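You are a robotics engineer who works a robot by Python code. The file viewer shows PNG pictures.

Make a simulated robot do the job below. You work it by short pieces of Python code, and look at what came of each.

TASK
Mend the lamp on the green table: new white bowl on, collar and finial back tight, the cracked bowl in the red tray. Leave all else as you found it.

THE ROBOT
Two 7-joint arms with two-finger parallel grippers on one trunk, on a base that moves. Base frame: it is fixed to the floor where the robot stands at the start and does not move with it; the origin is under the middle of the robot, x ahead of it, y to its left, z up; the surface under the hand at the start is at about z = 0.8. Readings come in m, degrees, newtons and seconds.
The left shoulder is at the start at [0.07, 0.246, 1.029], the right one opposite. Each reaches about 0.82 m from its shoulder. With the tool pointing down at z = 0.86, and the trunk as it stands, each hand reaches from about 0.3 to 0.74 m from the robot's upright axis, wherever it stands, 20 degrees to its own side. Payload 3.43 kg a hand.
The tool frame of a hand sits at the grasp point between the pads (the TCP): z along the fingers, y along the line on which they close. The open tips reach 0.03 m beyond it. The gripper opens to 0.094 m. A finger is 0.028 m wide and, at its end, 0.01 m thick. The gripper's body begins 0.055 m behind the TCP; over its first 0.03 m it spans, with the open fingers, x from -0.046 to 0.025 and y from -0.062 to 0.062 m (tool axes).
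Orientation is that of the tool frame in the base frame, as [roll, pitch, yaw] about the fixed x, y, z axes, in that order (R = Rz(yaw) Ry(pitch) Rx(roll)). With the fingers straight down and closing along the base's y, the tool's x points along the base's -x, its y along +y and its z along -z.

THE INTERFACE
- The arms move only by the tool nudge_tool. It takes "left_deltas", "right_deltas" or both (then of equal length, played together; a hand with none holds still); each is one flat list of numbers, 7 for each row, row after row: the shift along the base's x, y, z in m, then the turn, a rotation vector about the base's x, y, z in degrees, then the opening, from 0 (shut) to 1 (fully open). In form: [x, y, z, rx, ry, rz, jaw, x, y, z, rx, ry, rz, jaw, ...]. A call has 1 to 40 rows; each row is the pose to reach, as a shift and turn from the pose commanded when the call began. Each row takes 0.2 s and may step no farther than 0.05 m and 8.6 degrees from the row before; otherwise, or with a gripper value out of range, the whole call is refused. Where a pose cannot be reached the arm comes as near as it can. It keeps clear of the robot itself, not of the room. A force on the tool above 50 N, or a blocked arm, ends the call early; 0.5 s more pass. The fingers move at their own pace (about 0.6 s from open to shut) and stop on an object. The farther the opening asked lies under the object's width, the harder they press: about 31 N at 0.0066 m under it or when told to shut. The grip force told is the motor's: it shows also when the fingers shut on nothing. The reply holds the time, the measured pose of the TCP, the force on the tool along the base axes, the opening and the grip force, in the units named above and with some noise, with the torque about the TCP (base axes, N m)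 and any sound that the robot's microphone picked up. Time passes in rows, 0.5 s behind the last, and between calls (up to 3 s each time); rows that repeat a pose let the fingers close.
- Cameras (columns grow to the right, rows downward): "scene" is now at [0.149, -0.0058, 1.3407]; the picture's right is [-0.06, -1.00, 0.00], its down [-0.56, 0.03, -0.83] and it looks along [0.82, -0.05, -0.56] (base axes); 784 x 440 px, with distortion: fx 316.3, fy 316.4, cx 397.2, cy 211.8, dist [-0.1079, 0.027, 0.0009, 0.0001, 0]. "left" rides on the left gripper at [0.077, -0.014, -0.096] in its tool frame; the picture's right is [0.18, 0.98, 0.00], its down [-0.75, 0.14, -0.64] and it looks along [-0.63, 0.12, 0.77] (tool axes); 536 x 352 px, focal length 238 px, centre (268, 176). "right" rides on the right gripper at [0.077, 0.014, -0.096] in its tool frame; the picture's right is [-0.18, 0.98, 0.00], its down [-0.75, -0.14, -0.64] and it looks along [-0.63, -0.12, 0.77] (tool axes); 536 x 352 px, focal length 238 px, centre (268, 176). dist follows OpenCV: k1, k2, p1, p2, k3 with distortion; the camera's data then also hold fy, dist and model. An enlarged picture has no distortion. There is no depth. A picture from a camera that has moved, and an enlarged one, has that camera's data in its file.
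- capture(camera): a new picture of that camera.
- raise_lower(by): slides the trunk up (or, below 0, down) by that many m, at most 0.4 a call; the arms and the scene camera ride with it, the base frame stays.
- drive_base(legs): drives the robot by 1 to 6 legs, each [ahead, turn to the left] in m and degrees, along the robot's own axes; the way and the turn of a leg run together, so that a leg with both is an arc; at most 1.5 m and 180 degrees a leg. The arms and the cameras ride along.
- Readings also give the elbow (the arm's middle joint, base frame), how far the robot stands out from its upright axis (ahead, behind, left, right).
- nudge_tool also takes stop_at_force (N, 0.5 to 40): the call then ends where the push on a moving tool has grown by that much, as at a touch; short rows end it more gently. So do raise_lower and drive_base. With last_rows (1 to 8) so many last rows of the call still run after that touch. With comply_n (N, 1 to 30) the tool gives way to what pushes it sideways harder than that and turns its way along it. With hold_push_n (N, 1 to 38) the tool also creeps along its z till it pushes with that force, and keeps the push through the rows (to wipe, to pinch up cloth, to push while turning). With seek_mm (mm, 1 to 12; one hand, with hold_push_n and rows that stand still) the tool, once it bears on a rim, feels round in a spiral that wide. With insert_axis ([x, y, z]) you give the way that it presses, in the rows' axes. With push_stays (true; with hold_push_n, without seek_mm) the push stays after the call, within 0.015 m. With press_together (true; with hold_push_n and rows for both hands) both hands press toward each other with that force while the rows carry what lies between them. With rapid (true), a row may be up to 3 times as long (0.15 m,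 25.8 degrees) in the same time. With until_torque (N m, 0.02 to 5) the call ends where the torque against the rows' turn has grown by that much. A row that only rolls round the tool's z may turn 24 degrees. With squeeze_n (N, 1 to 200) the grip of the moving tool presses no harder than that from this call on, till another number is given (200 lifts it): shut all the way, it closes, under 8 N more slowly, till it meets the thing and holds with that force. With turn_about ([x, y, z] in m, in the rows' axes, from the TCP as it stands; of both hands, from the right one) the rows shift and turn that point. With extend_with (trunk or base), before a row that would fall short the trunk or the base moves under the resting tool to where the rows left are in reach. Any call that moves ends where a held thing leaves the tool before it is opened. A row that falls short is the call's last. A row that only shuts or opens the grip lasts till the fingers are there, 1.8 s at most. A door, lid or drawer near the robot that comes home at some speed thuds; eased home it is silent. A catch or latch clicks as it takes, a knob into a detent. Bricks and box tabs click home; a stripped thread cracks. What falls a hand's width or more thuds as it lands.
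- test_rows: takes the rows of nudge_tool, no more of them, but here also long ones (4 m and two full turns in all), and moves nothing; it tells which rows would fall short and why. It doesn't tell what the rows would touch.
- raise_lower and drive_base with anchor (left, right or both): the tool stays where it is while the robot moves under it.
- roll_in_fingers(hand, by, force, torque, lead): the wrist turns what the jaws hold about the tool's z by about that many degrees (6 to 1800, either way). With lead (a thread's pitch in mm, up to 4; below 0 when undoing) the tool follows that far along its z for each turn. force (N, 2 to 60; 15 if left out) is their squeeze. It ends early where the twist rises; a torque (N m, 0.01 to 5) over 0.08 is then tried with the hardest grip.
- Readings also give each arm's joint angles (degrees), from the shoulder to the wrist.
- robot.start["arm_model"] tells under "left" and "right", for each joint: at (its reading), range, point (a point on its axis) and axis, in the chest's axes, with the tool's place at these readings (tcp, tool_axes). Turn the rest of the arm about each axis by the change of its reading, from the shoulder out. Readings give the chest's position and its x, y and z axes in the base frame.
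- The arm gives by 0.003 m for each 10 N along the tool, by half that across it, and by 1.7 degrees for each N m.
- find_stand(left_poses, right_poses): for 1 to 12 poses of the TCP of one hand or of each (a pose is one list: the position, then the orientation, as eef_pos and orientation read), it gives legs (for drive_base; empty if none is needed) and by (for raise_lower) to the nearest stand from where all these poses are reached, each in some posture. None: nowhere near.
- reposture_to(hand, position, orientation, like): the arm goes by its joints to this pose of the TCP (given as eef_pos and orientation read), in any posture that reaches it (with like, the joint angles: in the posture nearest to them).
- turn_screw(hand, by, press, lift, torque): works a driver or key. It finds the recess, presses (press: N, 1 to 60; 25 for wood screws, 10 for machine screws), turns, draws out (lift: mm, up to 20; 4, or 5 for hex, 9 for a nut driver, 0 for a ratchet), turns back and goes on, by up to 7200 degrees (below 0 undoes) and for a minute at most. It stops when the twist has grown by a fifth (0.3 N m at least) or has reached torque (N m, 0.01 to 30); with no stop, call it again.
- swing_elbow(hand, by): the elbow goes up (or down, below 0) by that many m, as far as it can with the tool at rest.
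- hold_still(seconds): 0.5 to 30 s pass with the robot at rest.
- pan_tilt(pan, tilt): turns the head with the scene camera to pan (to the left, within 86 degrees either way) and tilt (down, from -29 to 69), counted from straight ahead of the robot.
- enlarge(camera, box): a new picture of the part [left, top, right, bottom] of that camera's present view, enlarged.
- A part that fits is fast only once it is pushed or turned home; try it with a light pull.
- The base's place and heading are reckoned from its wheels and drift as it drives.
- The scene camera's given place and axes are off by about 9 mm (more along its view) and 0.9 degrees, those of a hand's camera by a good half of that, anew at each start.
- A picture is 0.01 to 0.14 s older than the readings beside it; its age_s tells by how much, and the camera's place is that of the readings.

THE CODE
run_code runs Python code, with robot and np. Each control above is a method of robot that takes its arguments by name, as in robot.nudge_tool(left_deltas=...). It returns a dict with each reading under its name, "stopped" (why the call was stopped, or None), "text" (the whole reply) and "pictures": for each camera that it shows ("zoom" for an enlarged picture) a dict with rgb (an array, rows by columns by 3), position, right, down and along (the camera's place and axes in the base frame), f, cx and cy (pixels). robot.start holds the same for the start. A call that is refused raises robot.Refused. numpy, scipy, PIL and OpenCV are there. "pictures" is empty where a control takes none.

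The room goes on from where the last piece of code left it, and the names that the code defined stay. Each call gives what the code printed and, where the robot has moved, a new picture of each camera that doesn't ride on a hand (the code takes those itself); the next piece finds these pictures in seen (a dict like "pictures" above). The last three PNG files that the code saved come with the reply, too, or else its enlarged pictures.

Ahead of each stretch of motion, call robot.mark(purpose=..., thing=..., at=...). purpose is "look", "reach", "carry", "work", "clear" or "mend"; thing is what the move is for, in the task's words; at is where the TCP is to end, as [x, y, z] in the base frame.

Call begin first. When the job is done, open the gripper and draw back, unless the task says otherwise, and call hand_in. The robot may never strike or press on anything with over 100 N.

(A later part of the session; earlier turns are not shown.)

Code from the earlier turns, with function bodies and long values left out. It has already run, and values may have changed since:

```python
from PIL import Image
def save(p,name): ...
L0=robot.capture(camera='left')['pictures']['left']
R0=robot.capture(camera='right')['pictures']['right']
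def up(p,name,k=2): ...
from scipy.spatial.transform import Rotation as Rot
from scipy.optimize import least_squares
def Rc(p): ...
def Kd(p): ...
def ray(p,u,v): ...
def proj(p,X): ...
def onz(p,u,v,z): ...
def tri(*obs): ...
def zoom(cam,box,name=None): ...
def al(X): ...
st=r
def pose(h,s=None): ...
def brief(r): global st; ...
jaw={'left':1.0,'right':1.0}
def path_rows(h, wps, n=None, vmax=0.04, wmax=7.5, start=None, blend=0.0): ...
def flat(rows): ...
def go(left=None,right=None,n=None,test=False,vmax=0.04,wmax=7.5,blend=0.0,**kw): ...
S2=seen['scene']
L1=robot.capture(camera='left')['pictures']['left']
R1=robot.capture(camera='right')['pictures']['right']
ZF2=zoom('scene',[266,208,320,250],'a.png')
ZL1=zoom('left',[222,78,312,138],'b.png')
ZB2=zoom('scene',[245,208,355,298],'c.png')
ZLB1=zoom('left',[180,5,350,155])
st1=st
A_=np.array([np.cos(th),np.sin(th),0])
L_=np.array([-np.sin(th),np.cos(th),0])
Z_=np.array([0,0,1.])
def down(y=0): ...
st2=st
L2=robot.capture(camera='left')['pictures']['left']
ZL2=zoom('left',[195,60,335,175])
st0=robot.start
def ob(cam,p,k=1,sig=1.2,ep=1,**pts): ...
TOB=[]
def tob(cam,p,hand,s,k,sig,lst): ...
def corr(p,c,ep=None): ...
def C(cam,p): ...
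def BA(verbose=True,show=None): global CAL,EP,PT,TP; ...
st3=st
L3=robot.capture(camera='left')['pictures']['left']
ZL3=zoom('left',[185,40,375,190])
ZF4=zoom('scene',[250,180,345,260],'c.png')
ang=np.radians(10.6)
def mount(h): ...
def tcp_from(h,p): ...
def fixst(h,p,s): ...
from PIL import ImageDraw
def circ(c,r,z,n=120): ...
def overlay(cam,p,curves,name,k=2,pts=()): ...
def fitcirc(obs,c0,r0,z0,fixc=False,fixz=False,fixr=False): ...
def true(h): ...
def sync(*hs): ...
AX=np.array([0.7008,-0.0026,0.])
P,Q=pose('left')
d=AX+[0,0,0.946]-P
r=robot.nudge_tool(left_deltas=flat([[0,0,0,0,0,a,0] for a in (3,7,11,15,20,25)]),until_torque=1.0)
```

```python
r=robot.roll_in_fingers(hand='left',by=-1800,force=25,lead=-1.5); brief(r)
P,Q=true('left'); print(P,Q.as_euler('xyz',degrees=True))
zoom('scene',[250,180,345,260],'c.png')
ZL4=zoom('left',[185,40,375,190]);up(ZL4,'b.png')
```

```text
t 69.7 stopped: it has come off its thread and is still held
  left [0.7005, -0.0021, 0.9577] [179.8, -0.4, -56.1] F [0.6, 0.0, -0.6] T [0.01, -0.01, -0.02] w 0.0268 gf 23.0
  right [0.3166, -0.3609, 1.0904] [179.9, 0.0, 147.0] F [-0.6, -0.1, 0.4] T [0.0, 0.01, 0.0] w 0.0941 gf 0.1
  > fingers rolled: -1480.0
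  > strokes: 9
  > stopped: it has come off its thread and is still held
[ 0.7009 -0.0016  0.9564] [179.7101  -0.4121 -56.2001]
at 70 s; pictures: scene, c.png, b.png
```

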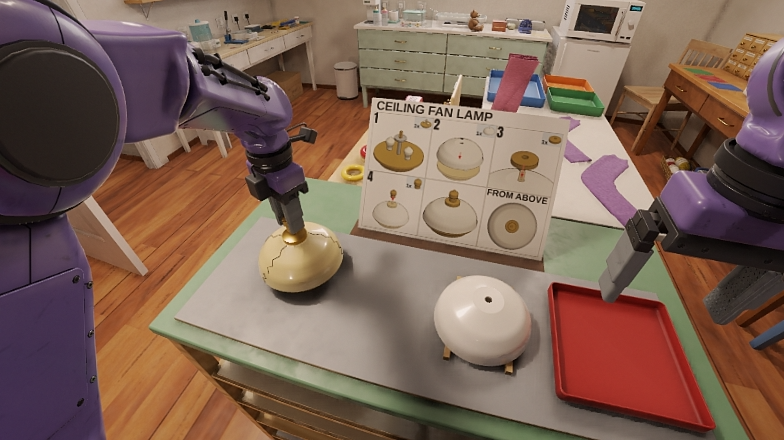

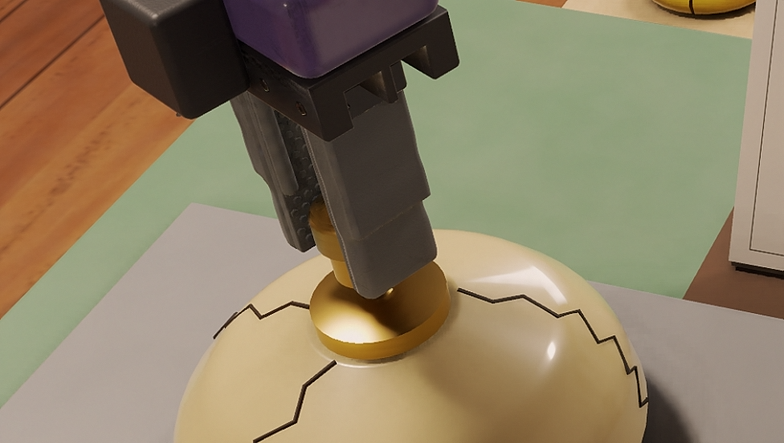

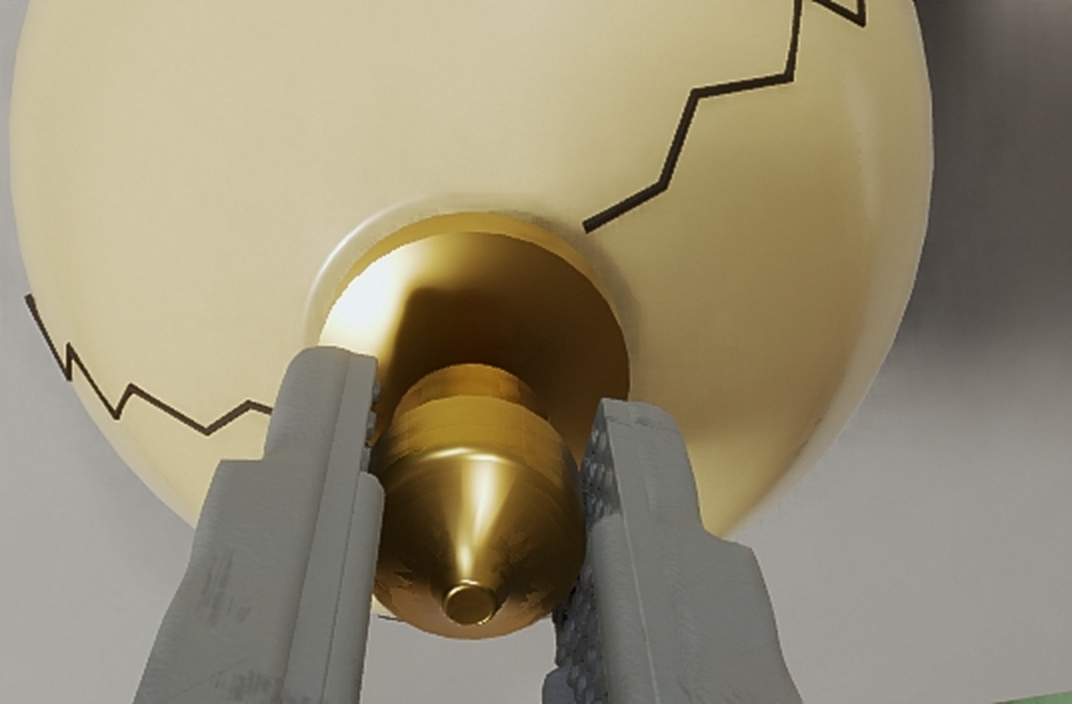

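```python
ob('left',ZL4,2,sig=1,c2=(586,229),c2b=(663,186),c2c=(696,94),c2d=(791,77),c3b=(249,404),c3c=(207,432),c3d=(131,388))
B0=np.array([0.096,0,0])
def W(a,l,z): return B0+a*A_+l*L_+z*Z_
def al(X): return np.array([(X-B0)@A_,(X-B0)@L_,X[2]])
FIN=W(0.385,0.17,0); COL=W(0.375,0.27,0)
sync('left'); P,Q=pose('left')
wp=[(P+[0,0,0.025],None,0),(FIN*.6+AX*.4+[0,0,0.975],down(60),0),(FIN+[0,0,0.92],down(10),0),(FIN+[0,0,0.858],down(0),0)]
t=go(left=wp,test=True,blend=0.02,wmax=8.5)
print(st['left_joint angles'],st['left_elbow'])
```

```text
28 every row is in reach
[155.6, -4.8, -17.0, 96.7, 33.3, -72.4, 156.9] [0.4005, 0.0752, 1.2792]
at 70 s; pictures: scene
```

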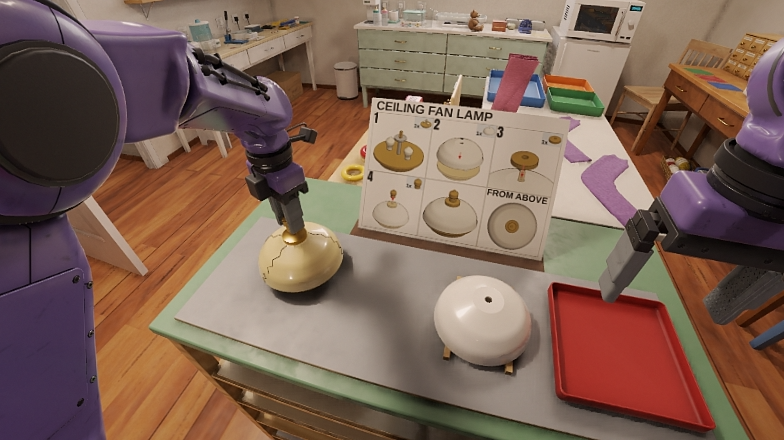

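```python
robot.mark(purpose='carry',thing='finial',at=list(FIN+[0,0,0.846]))
r=go(left=wp,blend=0.02,wmax=8.5)
P,Q=true('left'); print(P,Q.as_euler('xyz',degrees=True))
r=robot.nudge_tool(left_deltas=flat([[0,0,-0.002*k,0,0,0,0] for k in range(1,11)]),stop_at_force=3); brief(r)
P,Q=true('left'); print(P,Q.as_euler('xyz',degrees=True))
u,v=proj(C('scene',S2),FIN+[0,0,0.83])[0]; zoom('scene',[u-45,v-35,u+45,v+35],'c.png')
ZL5=zoom('left',[185,40,375,190]);up(ZL5,'b.png')
ZF5=zoom('scene',[266,213,320,255],'a.png')
```

```text
t 71.6 stopped: stopped in row 5 (left hand): the held thing left the tool; the commanded pose is now the measured one
  left [0.6976, -0.0045, 0.9832] [-180.0, -0.6, -59.5] F [-0.3, -0.8, 1.9] T [-0.04, 0.04, 0.02] w 0.0 gf 22.0
  right [0.3163, -0.3609, 1.0904] [179.9, 0.1, 147.0] F [0.4, -0.9, -0.1] T [0.0, 0.02, -0.02] w 0.0941 gf 0.1
  > left joints allow a turn about the tool's z of: [360.0, -20.0]
  > stopped in row 5 (left hand): the held thing left the tool; the commanded pose is now the measured one
[ 0.6978 -0.0032  0.9815] [179.9187  -0.5944 -59.5473]
t 72.6 stopped: stopped in row 2 (left hand): the force on the tool changed by as much as was asked; the commanded pose now lies on the row's line, as far along as the tool got
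  left [0.6977, -0.0043, 0.9833] [-180.0, -0.6, -59.5] F [-0.3, -0.4, 0.4] T [0.02, 0.0, 0.0] w 0.0 gf 21.8
  right [0.3165, -0.3605, 1.0905] [179.9, 0.1, 147.0] F [-0.7, -0.1, 1.3] T [-0.02, 0.0, -0.01] w 0.0941 gf 0.2
  > left joints allow a turn about the tool's z of: [360.0, -20.0]
  > stopped in row 2 (left hand): the force on the tool changed by as much as was asked; the commanded pose now lies on the row's line, as far along as the tool got
[ 0.6978 -0.0029  0.9816] [179.941   -0.5628 -59.546 ]
at 73 s; pictures: scene, c.png, b.png, a.png
```

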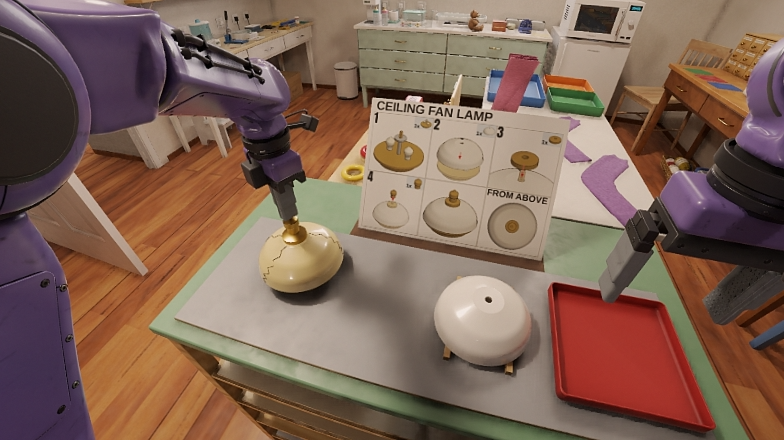

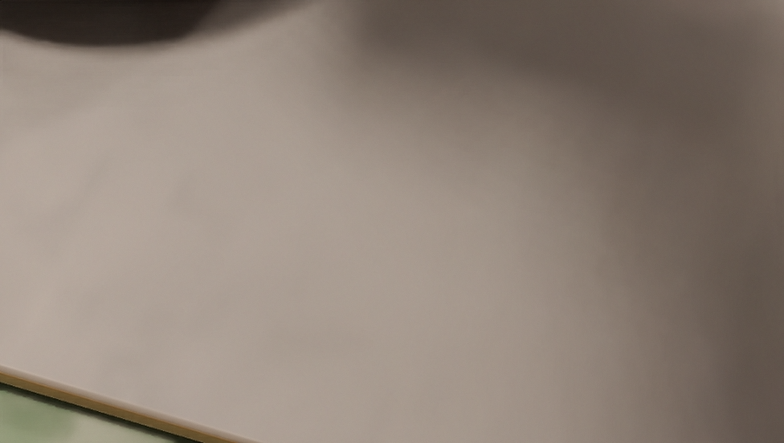

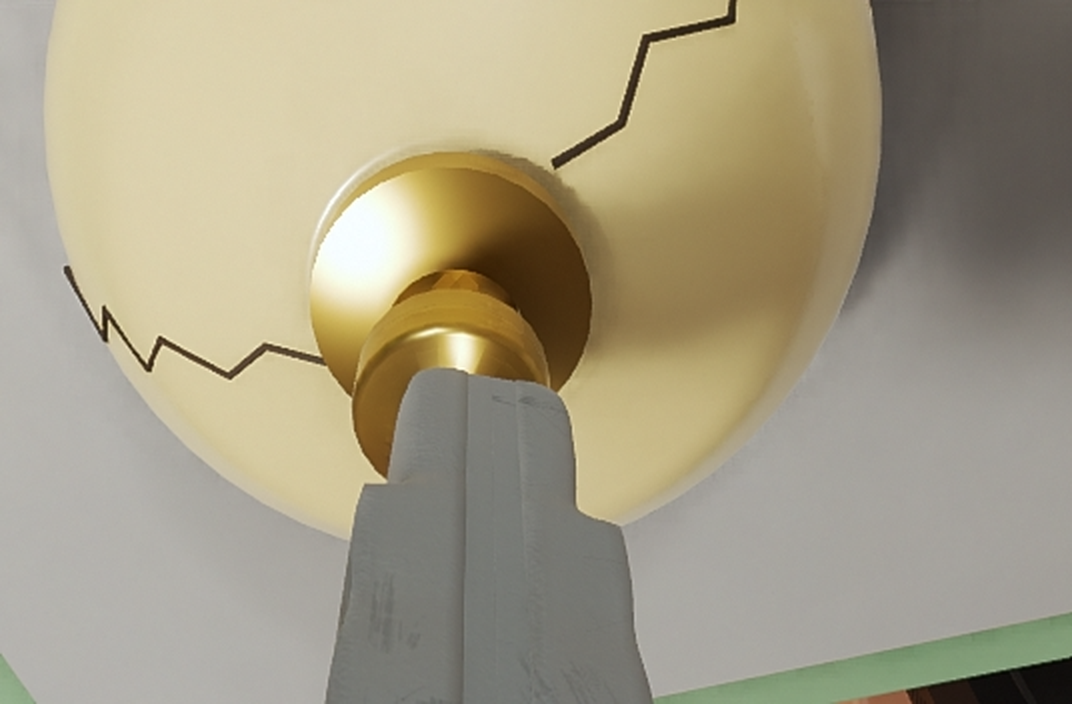

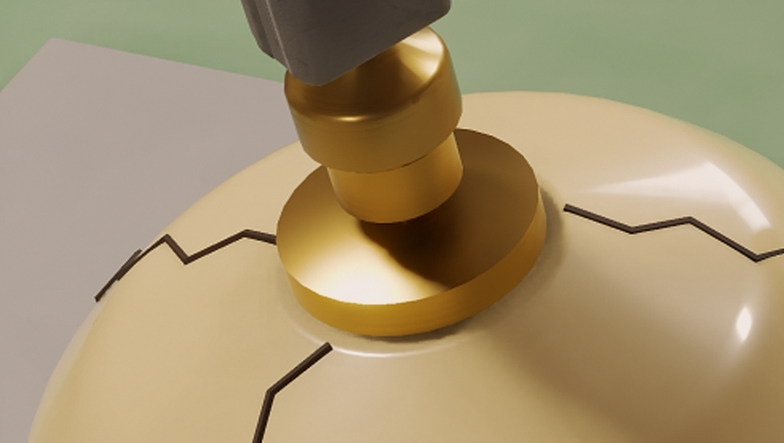

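```python
print(r['text'])
for p in (ZF2,ZF5): print({k:v for k,v in p.items() if k!='rgb'})
BA(show=('tip','c1','c2','c3','wh'))
for n,(u,v) in dict(c1=(330,345),c2=(566,208),c2b=(633,230),c2c=(691,220),c2d=(757,258),c3b=(246,233),c3c=(186,261)).items():
    print(n,onz(C('scene',ZF5),u,v,PT[n][2])-PT[n])
for n,(u,v) in dict(c2=(554,164),c2b=(622,124),c2c=(646,39),c2d=(732,19),c3b=(267,347),c3c=(230,376),c3d=(161,341)).items():
    print(n,onz(C('left',ZL5),u/2,v/2,PT[n][2])-PT[n])
x,e=fitcirc([('scene',ZF5,1,[(277,240),(375,304),(539,195),(470,129)]),('left',ZL5,2,[(450,167),(310,300),(592,300),(352,395),(553,390)])],AX,.023,.906); print('collar top',x,e)
print('neck bottom',fitcirc([('scene',ZF5,1,[(388,223),(440,206),(350,213)])],x,.0103,.912,fixc=True,fixr=True))
print('neck bottom before',fitcirc([('scene',ZF2,1,[(390,295),(440,280),(355,285)])],AX,.0103,.907,fixc=True,fixr=True))
o,d=ray(C('left',ZL4),469/2,603/2); t=((AX-o)[:2]@d[:2])/(d[:2]@d[:2]); print('tip after roll',o+t*d)
```

```text
time_s: 72.6
left_eef_pos: [0.6977, -0.0043, 0.9833]
left_orientation: [-180.0, -0.6, -59.5]
left_contact_force: [-0.3, -0.4, 0.4]
left_wrist_torque: [0.02, 0.0, 0.0]
left_gripper_width: 0.0
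left_finger_force: 21.8
left_joint angles: [158.5, -3.6, -15.6, 95.5, 31.6, -76.0, 157.3]
left_elbow: [0.393, 0.0866, 1.2896]
right_eef_pos: [0.3165, -0.3605, 1.0905]
right_orientation: [179.9, 0.1, 147.0]
right_contact_force: [-0.7, -0.1, 1.3]
right_wrist_torque: [-0.02, 0.0, -0.01]
right_gripper_width: 0.0941
right_finger_force: 0.2
right_joint angles: [169.5, 37.7, 42.1, 110.3, -0.1, -107.9, 79.6]
right_elbow: [-0.016, -0.4151, 1.2637]
left joints allow a turn about the tool's z of: [360.0, -20.0]
trunk travel left (down, up): [-0.61, 0.23]
robot x, y, heading: [0.0963, 0.0003, -33.1]
stands out: [0.606, 0.272, 0.38, 0.486]
chest position: [0.0943, -0.0001, 1.0301]
chest axes: [[0.8374, -0.5466, 0.0001], [0.5466, 0.8374, -0.0001], [0.0, 0.0002, 1.0]]
head pan, tilt: [14.9, 40.1]
stopped in row 2 (left hand): the force on the tool changed by as much as was asked; the commanded pose now lies on the row's line, as far along as the tool got
{'position': array([ 0.2275, -0.0567,  1.3315]), 'right': array([-0.3138, -0.9495,  0.    ]), 'down': array([-0.6115,  0.2021, -0.765 ]), 'along': array([ 0.7263, -0.24  , -0.6441]), 'f': 3275.8, 'cx': 1487.0, 'cy': 40.1, 'age_s': 0.111}
{'position': array([ 0.2273, -0.0565,  1.3322]), 'right': array([-0.3136, -0.9496,  0.0002]), 'down': array([-0.6114,  0.2018, -0.7651]), 'along': array([ 0.7265, -0.24  , -0.6439]), 'f': 3275.8, 'cx': 1487.5, 'cy': -12.5, 'age_s': 0.12}
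rms 0.7853027421724135
[[ 0.0035 -0.      0.0147  0.0067  0.0137  0.0119]
 [ 0.0003  0.0041 -0.0008 -0.0144 -0.0056  0.0078]
 [-0.0031 -0.0018  0.0082 -0.0137 -0.0067 -0.0001]]
[[0.0011 0.0015 0.0009 0.0021 0.0019 0.0011]
 [0.0002 0.0009 0.0011 0.0011 0.0012 0.0017]
 [0.0002 0.0009 0.0011 0.0023 0.0015 0.0016]]
ep [ 0.0013  0.002  -0.0069] tp [ 0.0137  0.0009  0.0282  0.0229  0.0402 -0.0654  0.0229  0.0221 -0.0654] [0.0002 0.0002 0.0014]
c1 [0.681  0.0144 0.8981] [0.0002 0.0002 0.0015]
c2 [ 0.7045 -0.0284  0.8976] [0.0002 0.0002 0.0015]
c3 [0.7106 0.0216 0.898 ] [0.0002 0.0002 0.0016]
tip [ 0.701  -0.0025  0.947 ] [0.0002 0.0002 0.0014]
wh [ 0.476  -0.2935  0.8804] [0.0012 0.0008 0.0023]
big 71 scene boardL  [-0.5813  3.2407]
big 89 right boardL  [ 1.2549 -2.4836]
big 132 right right far [-0.9312  3.4622]
c1 [-0.0012 -0.0007  0.    ]
c2 [-0.0013 -0.001   0.    ]
c2b [-0.0012 -0.0009  0.    ]
c2c [-0.0013 -0.001   0.    ]
c2d [-0.0014 -0.0008 -0.    ]
c3b [-0.0013 -0.0006  0.    ]
c3c [-0.0016 -0.0005  0.    ]
c2 [-0.0007 -0.0006  0.    ]
c2b [-0.0009 -0.0003  0.    ]
c2c [-0.0008 -0.0004  0.    ]
c2d [-0.0008 -0.0004  0.    ]
c3b [-0.0009 -0.0007  0.    ]
c3c [-0.0008 -0.0009  0.    ]
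c3d [-0.0009 -0.0005  0.    ]
collar top [ 0.7023 -0.0025  0.0229  0.905 ] 0.0002583414349366738
neck bottom (array([ 0.7023, -0.0025,  0.0103,  0.9123]), 8.882759324775236e-05)
neck bottom before (array([ 0.7008, -0.0026,  0.0103,  0.9084]), 8.821632237187787e-05)
tip after roll [ 0.7015 -0.0019  0.9573]
at 73 s; pictures: none, as the robot has not moved
```

```python
robot.mark(purpose='mend',thing='finial',at=[0.7012,-0.0026,0.950])
sync('left'); P,Q=pose('left')
r=go(left=[(P+[0,0,0.003],down(135),0.55),([0.7012,-0.0026,0.975],down(70),0.55),([0.7012,-0.0026,0.950],down(-30),0.5)],wmax=11,n=30)
P,Q=true('left'); print(P,Q.as_euler('xyz',degrees=True),st['left_joint angles'])
ZL6=zoom('left',[185,40,375,190]);up(ZL6,'b.png')
ZF6=zoom('scene',[266,205,320,247],'a.png')
```

```text
t 79.1 stopped: None
  left [0.7005, -0.0034, 0.9509] [-179.8, 0.1, 117.2] F [0.4, -0.2, 0.8] T [-0.02, 0.02, 0.03] w 0.0488 gf 0.2
  right [0.3166, -0.3608, 1.0903] [179.9, 0.0, 147.0] F [-0.9, 1.2, -0.3] T [0.06, -0.01, 0.0] w 0.0941 gf 0.1
  > left joints allow a turn about the tool's z of: [220.0, -210.0]
[ 0.7019 -0.0013  0.9505] [-179.8743    0.0022  117.3853] [154.6, 37.5, 17.7, 96.8, -19.3, -84.2, 13.9]
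at 79 s; pictures: scene, b.png, a.png
```

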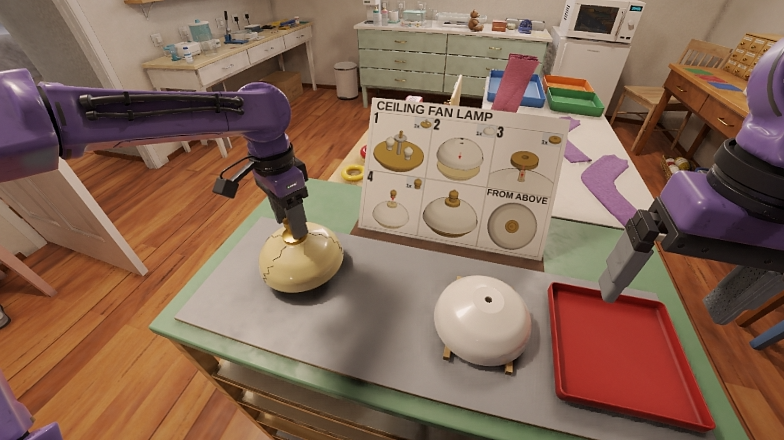

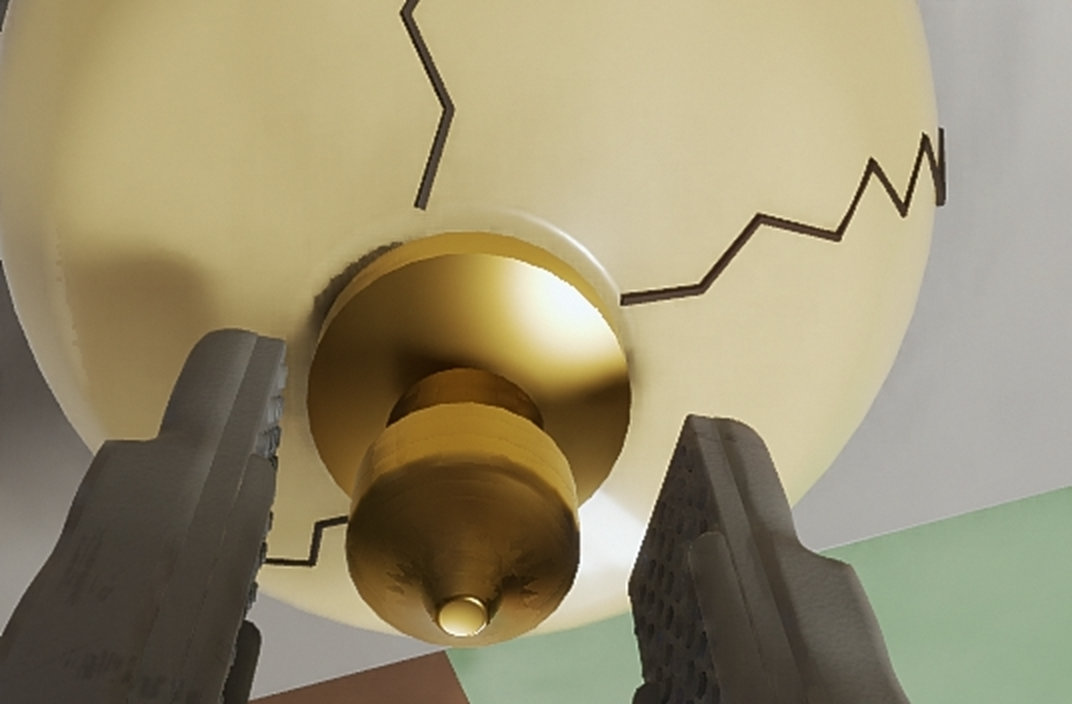

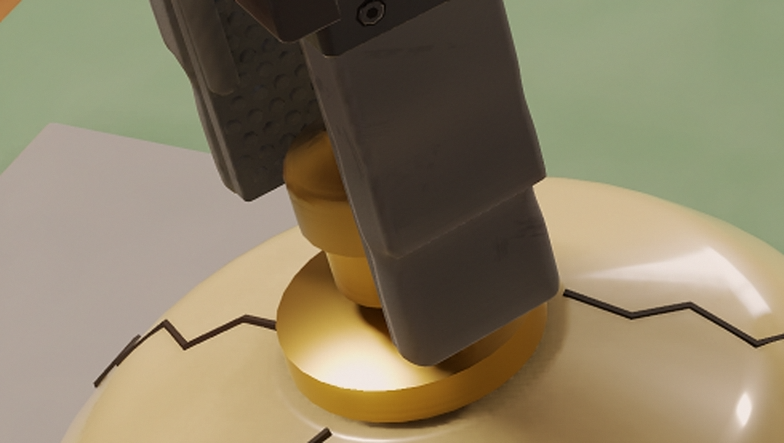

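```python
def nud(h,rows,**kw):
    r=robot.nudge_tool(**{h+'_deltas':flat(rows)},**kw); jaw[h]=float(rows[-1][6]); brief(r)
    P,Q=true(h); print('  true',P,Q.as_euler('xyz',degrees=True)); return r
d=[-0.0006,-0.0006]
r=nud('left',[[*d,0,0,0,0,.38],[*d,0,0,0,0,0]]+[[*d,a/360*.0015,0,0,a,0] for a in (6,20,40,60,78,90)],squeeze_n=200)
if not r['stopped']:
    r=nud('left',[[0,0,0.002*k,0,0,2*k,0] for k in range(1,11)],stop_at_force=6)
ZL7=zoom('left',[185,40,375,190]);up(ZL7,'b.png')
ZF7=zoom('scene',[262,200,320,247],'a.png')
```

```text
t 81.6 stopped: None
  left [0.7006, -0.0035, 0.9515] [-179.9, -0.1, -153.5] F [-0.1, 0.8, 1.0] T [0.04, -0.02, -0.33] w 0.0267 gf 31.3
  right [0.3164, -0.3607, 1.0904] [180.0, 0.1, 147.0] F [-0.4, 0.2, 0.1] T [-0.03, 0.0, -0.02] w 0.0941 gf 0.2
  > left joints allow a turn about the tool's z of: [310.0, -120.0]
  true [ 0.6996 -0.0038  0.9509] [-179.8231   -0.1299 -153.4743]
t 82.7 stopped: stopped in row 3 (left hand): the force on the tool changed by as much as was asked; the commanded pose now lies on the row's line, as far along as the tool got
  left [0.7011, -0.0043, 0.953] [-180.0, -0.3, -151.7] F [0.8, -1.5, 0.0] T [-0.04, 0.01, 0.02] w 0.0264 gf 31.1
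  right [0.3167, -0.361, 1.0903] [179.9, 0.0, 147.0] F [-0.8, 0.0, -0.1] T [-0.01, -0.01, 0.0] w 0.0941 gf 0.1
  > left joints allow a turn about the tool's z of: [310.0, -120.0]
  > stopped in row 3 (left hand): the force on the tool changed by as much as was asked; the commanded pose now lies on the row's line, as far along as the tool got
  true [ 0.7002 -0.0028  0.953 ] [-179.7963   -0.1622 -151.5037]
at 83 s; pictures: scene, b.png, a.png
```

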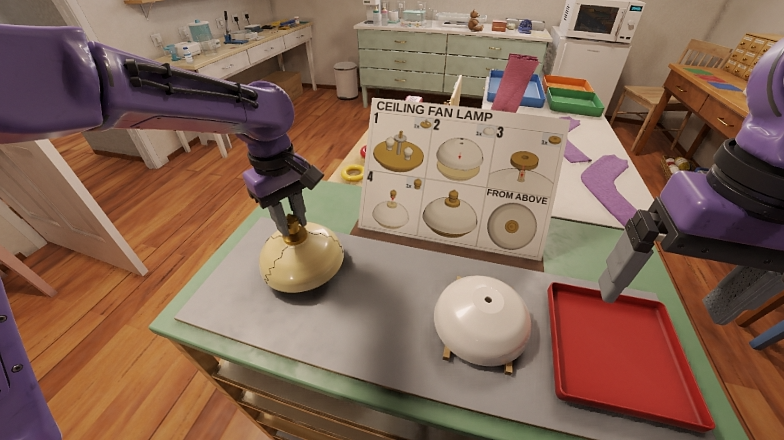

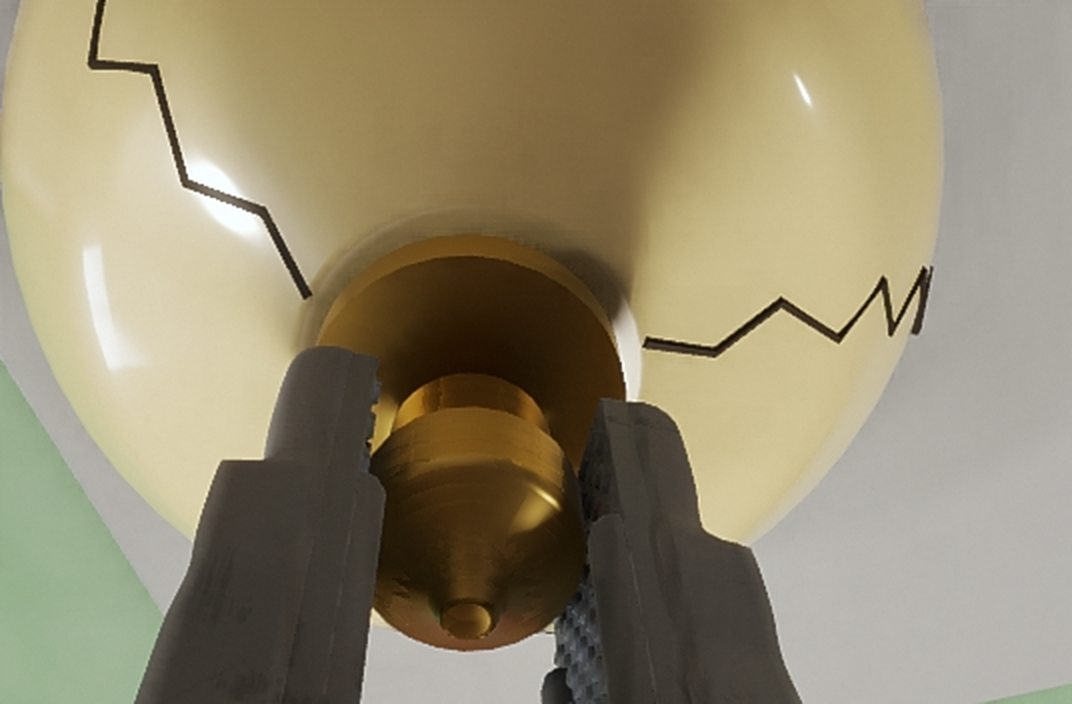

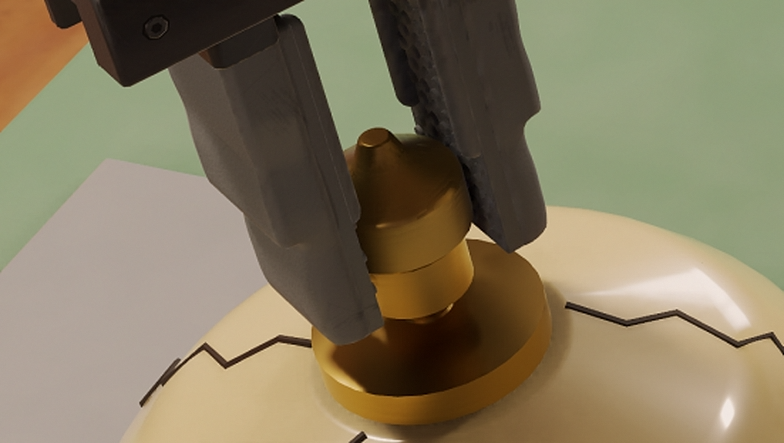

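```python
for n,(u,v) in dict(c2=(567,305),c2b=(628,323),c2c=(678,313),c2d=(739,347),c3b=(280,339),c3c=(226,363)).items():
    print(n,onz(C('scene',ZF7),u,v,PT[n][2])-PT[n])
print(tri((C('scene',ZF7),373,137),(C('left',ZL7),233,309.5)))
r=nud('left',[[0,0,0.002*k,0,0,2*k,0] for k in range(1,11)],stop_at_force=6)
ZL8=zoom('left',[185,40,375,190]);up(ZL8,'b.png')
ZF8=zoom('scene',[262,200,320,247],'a.png')
```

```text
c2 [ 0.0002 -0.0016  0.    ]
c2b [ 0.0006 -0.0019  0.    ]
c2c [ 0.001  -0.0016  0.    ]
c2d [ 0.0007 -0.0019  0.    ]
c3b [-0.0033 -0.0008  0.    ]
c3c [-0.0032 -0.0006  0.    ]
(array([ 0.7015, -0.0027,  0.9538]), [0.00043439512316437797, 0.0004343951231644336])
t 85.1 stopped: None
  left [0.6993, -0.0045, 0.9726] [-179.7, -0.2, -131.9] F [-0.5, 0.2, -1.1] T [-0.02, 0.0, -0.06] w 0.0264 gf 31.2
  right [0.3165, -0.3608, 1.0903] [179.9, 0.0, 147.0] F [0.2, 0.2, -0.1] T [0.0, 0.0, 0.02] w 0.0941 gf 0.1
  > left joints allow a turn about the tool's z of: [330.0, -90.0]
  true [ 0.6997 -0.0032  0.9718] [-179.8309   -0.2438 -131.8633]
at 85 s; pictures: scene, b.png, a.png
```

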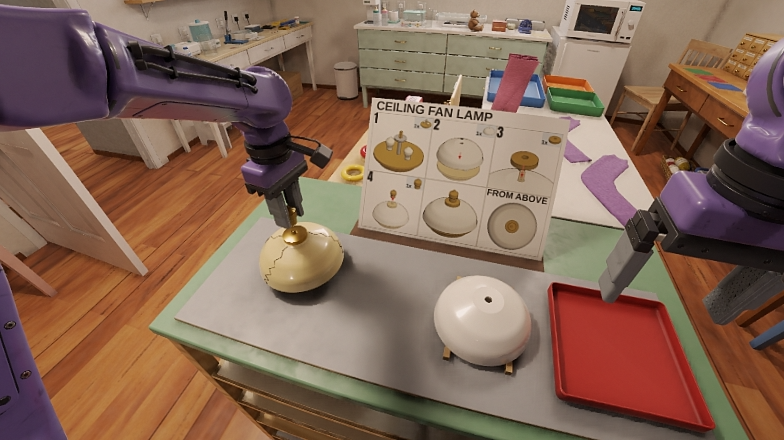

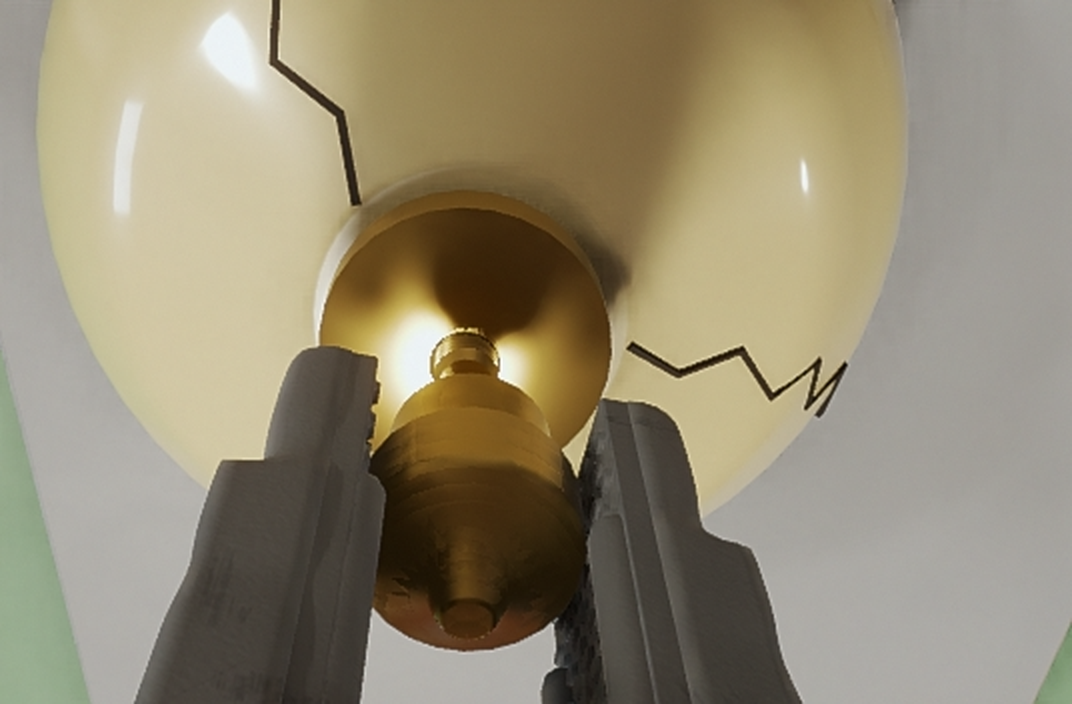

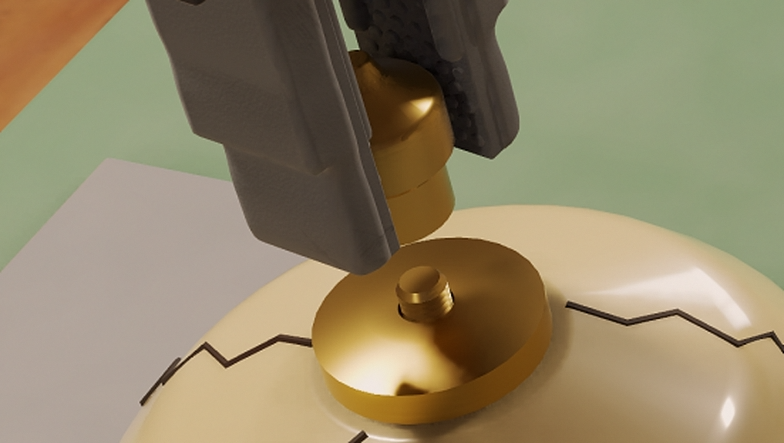

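```python
robot.mark(purpose='carry',thing='finial',at=list(FIN+[0,0,0.846]))
sync('left')
r=go(left=[(FIN*.65+AX*.35+[0,0,0.972],down(45),0),(FIN+[0,0,0.92],down(15),0),(FIN+[0,0,0.857],down(0),0)],blend=0.03,wmax=8.0)
if not r['stopped']:
    print(true('left')[0])
    r=nud('left',[[0,0,-0.0015*k,0,0,0,0] for k in range(1,13)],stop_at_force=3.5)
u,v=proj(C('scene',S2),FIN+[0,0,0.83])[0]; ZS9=zoom('scene',[u-45,v-35,u+45,v+35],'c.png')
ZL9=zoom('left',[185,40,375,190]);up(ZL9,'b.png')
ZF9=zoom('scene',[266,213,320,255],'a.png')
```

```text
t 88.5 stopped: None
  left [0.5117, -0.0669, 0.8564] [179.6, -0.3, 147.1] F [-0.2, 0.7, -0.9] T [0.0, 0.04, 0.0] w 0.0264 gf 31.1
  right [0.3166, -0.3607, 1.0904] [179.9, 0.1, 147.0] F [-0.3, -0.9, -0.1] T [0.01, -0.05, 0.02] w 0.0941 gf 0.0
  > left joints allow a turn about the tool's z of: [280.0, -160.0]
[ 0.5115 -0.0656  0.8559]
t 91.0 stopped: stopped in row 10 (left hand): the force on the tool changed by as much as was asked; the commanded pose now lies on the row's line, as far along as the tool got
  left [0.511, -0.0674, 0.8452] [179.7, -0.2, 147.1] F [0.0, -0.4, 0.9] T [0.02, 0.02, 0.03] w 0.0264 gf 31.2
  right [0.3164, -0.3607, 1.0904] [179.9, 0.0, 147.0] F [0.4, -0.1, -0.8] T [-0.02, 0.0, 0.02] w 0.0941 gf 0.1
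  > left joints allow a turn about the tool's z of: [280.0, -160.0]
  > stopped in row 10 (left hand): the force on the tool changed by as much as was asked; the commanded pose now lies on the row's line, as far along as the tool got
  true [ 0.512  -0.0662  0.8452] [179.7399  -0.2572 147.2044]
at 91 s; pictures: scene, c.png, b.png, a.png
```

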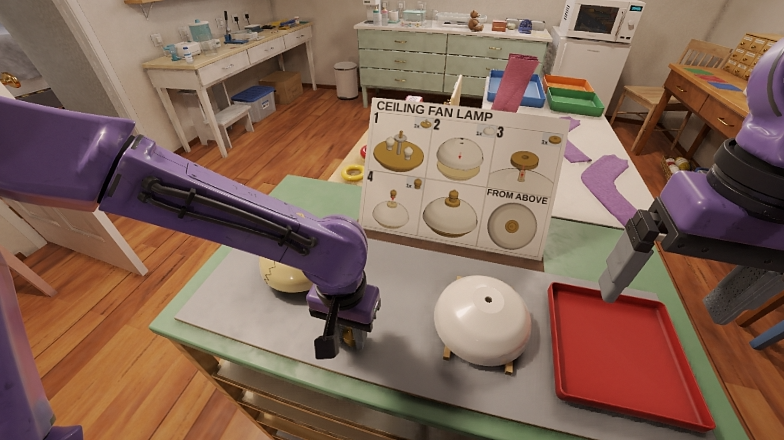

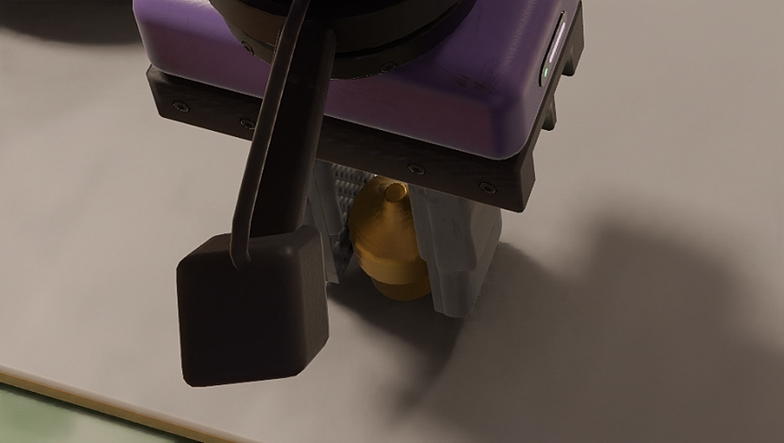

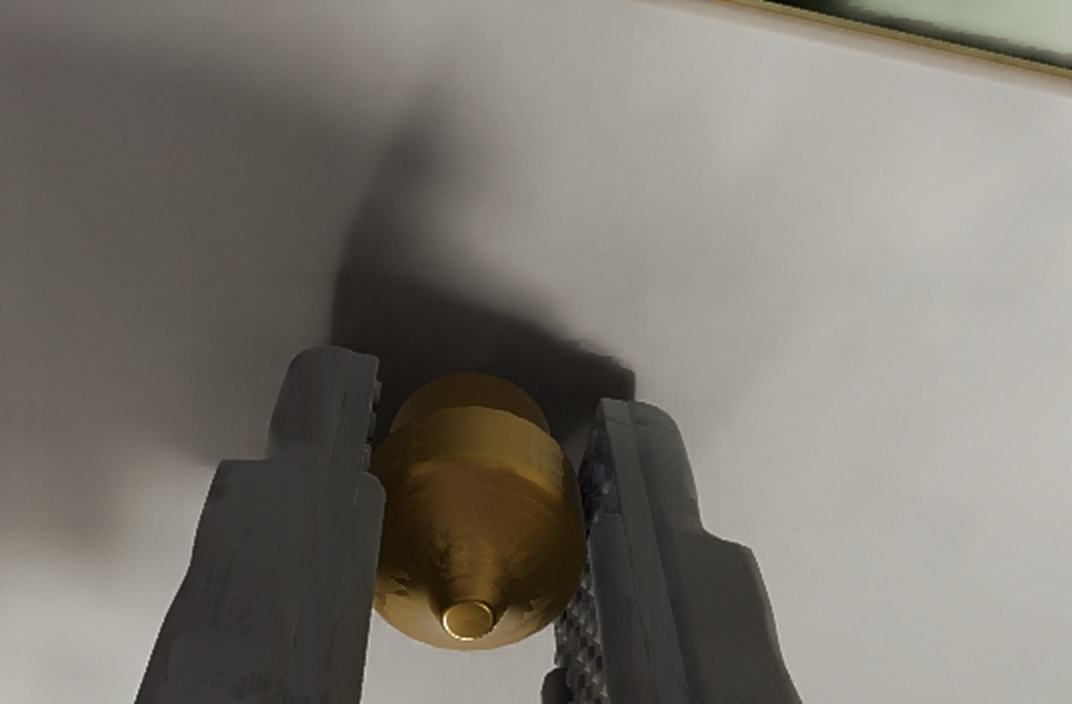

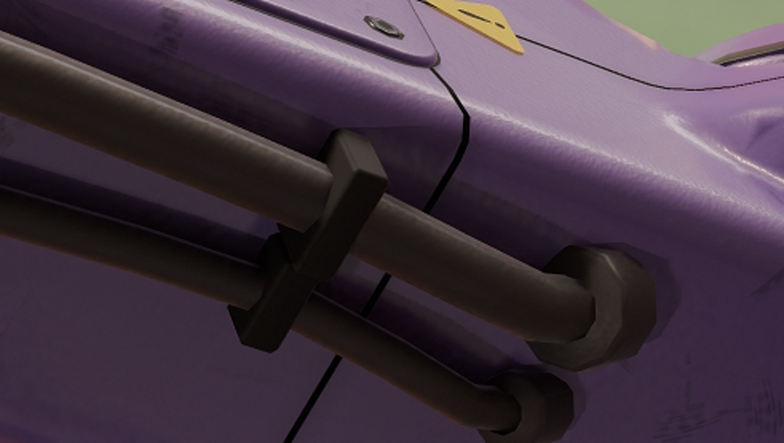

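```python
FINP=true('left')[0]
robot.mark(purpose='clear',thing='finial',at=list(FINP+[0,0,0.05]))
r=nud('left',[[0,0,0,0,0,0,.40],[0,0,0.004,0,0,0,.5],[0,0,0.02,0,0,0,.6],[0,0,0.045,0,0,0,.68]])
robot.mark(purpose='reach',thing='collar',at=[0.7012,-0.0027,0.927])
sync('left')
AX=np.array([0.7012,-0.0027,0])
r=go(left=[(FIN*.6+AX*.4+[0,0,0.965],down(-10),.68),(AX+[0,0,0.975],down(-25),.68),(AX+[0,0,0.938],down(-30),.68)],blend=0.025)
P,Q=true('left'); print(P,Q.as_euler('xyz',degrees=True))
u,v=proj(C('scene',S2),FIN+[0,0,0.83])[0]; ZS10=zoom('scene',[u-30,v-25,u+30,v+25],'c.png')
ZL10=zoom('left',[185,40,375,190]);up(ZL10,'b.png')
ZF10=zoom('scene',[266,213,320,255],'a.png')
```

```text
t 92.6 stopped: None
  left [0.5126, -0.0667, 0.8914] [179.7, 0.0, 147.1] F [-0.4, -0.2, 0.6] T [0.01, 0.0, -0.02] w 0.0635 gf 0.0
  right [0.3167, -0.3607, 1.0903] [179.9, 0.0, 147.0] F [-0.3, -0.2, -0.1] T [-0.02, -0.02, 0.02] w 0.0941 gf 0.0
  > left joints allow a turn about the tool's z of: [310.0, -140.0]
  true [ 0.5132 -0.0657  0.8897] [179.7694  -0.0643 147.0923]
t 95.2 stopped: None
  left [0.7002, -0.0038, 0.9385] [-179.8, 0.1, 117.1] F [0.1, -0.3, -0.7] T [0.03, -0.01, 0.0] w 0.0635 gf 0.0
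  right [0.3167, -0.3606, 1.0904] [179.9, 0.1, 147.0] F [0.3, -0.3, 0.8] T [0.05, 0.01, 0.0] w 0.0941 gf 0.1
  > left joints allow a turn about the tool's z of: [220.0, -210.0]
[ 0.6994 -0.0042  0.938 ] [-179.7491    0.0477  117.1493]
at 95 s; pictures: scene, c.png, b.png, a.png
```

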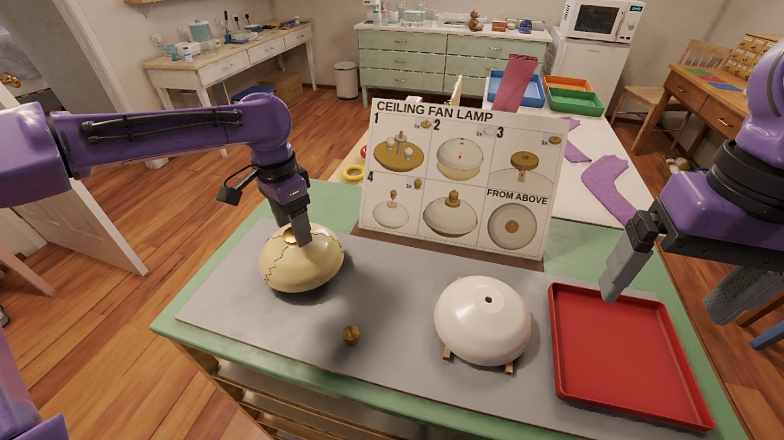

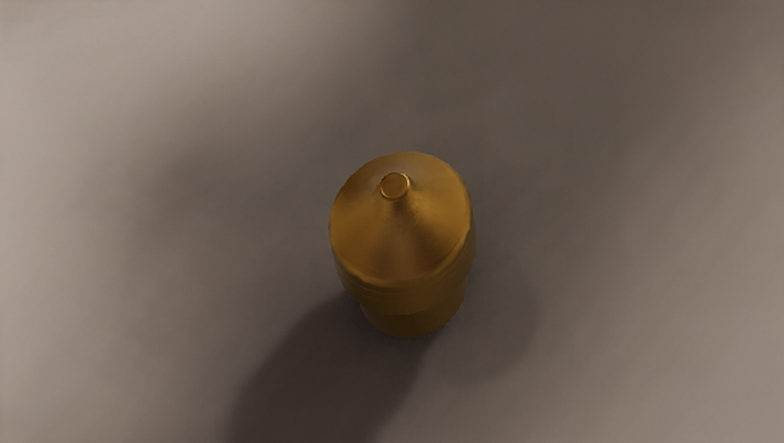

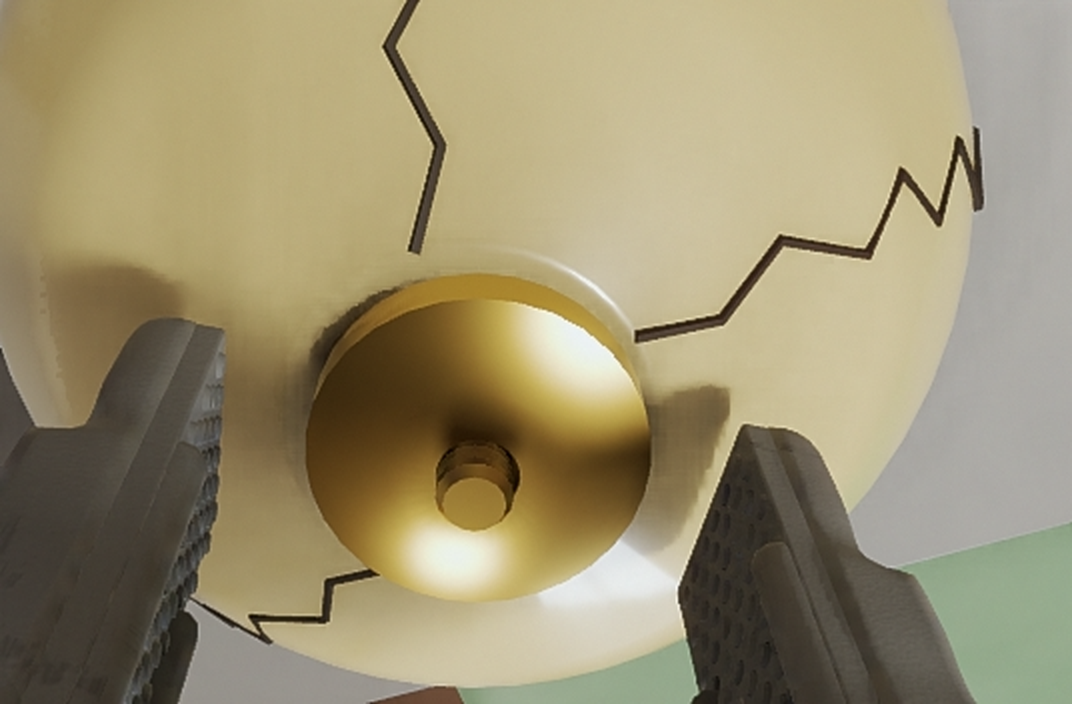

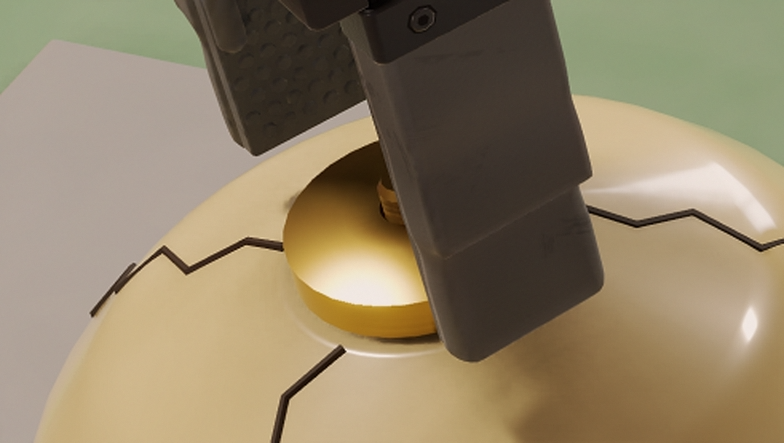

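```python
x,e=fitcirc([('left',ZL10,2,[(475,299),(306,445),(651,450),(478,602),(350,350),(600,347),(372,573),(590,568)]),('left',ZL8,2,[(465,208),(320,335),(611,345),(565,447),(370,243),(560,240)]),('scene',ZF8,1,[(312,340),(410,396),(546,295),(470,238)])],AX,.023,.906); print('collar top',x,e)
print(fitcirc([('left',ZL10,2,[(475,299),(306,445),(651,450),(478,602),(350,350),(600,347),(372,573),(590,568)])],AX,.023,.906,fixz=True))
print(fitcirc([('left',ZL10,2,[(475,273),(380,302),(580,305)])],x,.023,.897,fixc=True,fixr=True))
print('rod top',tri((C('left',ZL10),473/2,503/2),(C('scene',ZF8),420,279)))
print('hole',fitcirc([('left',ZL10,2,[(478,440),(435,478),(521,478)])],x,.006,.906,fixz=True))
print('rod top',fitcirc([('left',ZL10,2,[(473,476),(441,503),(506,503),(473,531)])],x,.004,.914,fixz=True))
print('finial',onz(C('scene',ZS10),395,185,0.8465),FINP)
```

```text
collar top [ 0.7004 -0.004   0.0228  0.907 ] 0.0004843412291219078
(array([ 0.7006, -0.0049,  0.0232,  0.906 ]), 0.00015090961191570378)
(array([ 0.7004, -0.004 ,  0.023 ,  0.8992]), 0.00011340491869367261)
rod top (array([ 0.6993, -0.004 ,  0.9174]), [0.0001026483770193735, 0.00010264837701935826])
hole (array([ 0.7018, -0.0063,  0.0058,  0.906 ]), 4.017214355112868e-15)
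rod top (array([ 0.7008, -0.0059,  0.0042,  0.914 ]), 1.2502705366841377e-05)
finial [ 0.511  -0.0676  0.8465] [ 0.512  -0.0662  0.8452]
at 95 s; pictures: none, as the robot has not moved
```

```python
AX=np.array([0.7002,-0.0042,0])
d=AX+[0,0,0.9275]-true('left')[0]
r=nud('left',[[*(d*.5),0,0,0,.64],[*d,0,0,0,.58],[*d,0,0,0,.58],[*d,0,0,0,0]])
ZL11=zoom('left',[185,40,375,190]);up(ZL11,'c.png')
if not r['stopped'] and r['left_gripper_width']>0.04:
    robot.mark(purpose='work',thing='collar',at=list(AX+[0,0,0.957]))
    r=nud('left',[[0,0,0.0025*k,0,0,1.5*k,0] for k in range(1,13)],stop_at_force=5)
ZL12=zoom('left',[185,40,375,190]);up(ZL12,'b.png')
ZF12=zoom('scene',[262,205,320,252],'a.png')
```

```text
t 96.8 stopped: None
  left [0.7015, -0.0045, 0.9293] [-179.7, 0.0, 117.2] F [0.4, -0.5, 0.7] T [-0.03, -0.03, 0.01] w 0.0432 gf 31.1
  right [0.3165, -0.3607, 1.0904] [179.9, 0.0, 147.0] F [-0.5, -0.4, -0.1] T [-0.03, 0.01, 0.01] w 0.0941 gf 0.1
  > left_mean force: [0.25, 0.03, 0.24]
  > right_mean force: [-0.05, -0.05, -0.18]
  > left joints allow a turn about the tool's z of: [220.0, -210.0]
  true [ 0.7026 -0.0042  0.9279] [-179.7374    0.1125  117.1824]
t 99.7 stopped: None
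  left [0.6996, -0.0038, 0.9584] [-179.7, 0.1, 135.3] F [0.0, 0.3, -0.5] T [-0.03, -0.01, 0.01] w 0.0432 gf 30.8
  right [0.3164, -0.3608, 1.0903] [179.9, 0.0, 147.0] F [-0.3, -0.3, -0.3] T [-0.01, 0.0, 0.03] w 0.0941 gf 0.1
  > left joints allow a turn about the tool's z of: [240.0, -190.0]
  true [ 0.7012 -0.0025  0.9575] [-179.7044    0.0733  135.2256]
at 100 s; pictures: scene, c.png, b.png, a.png
```

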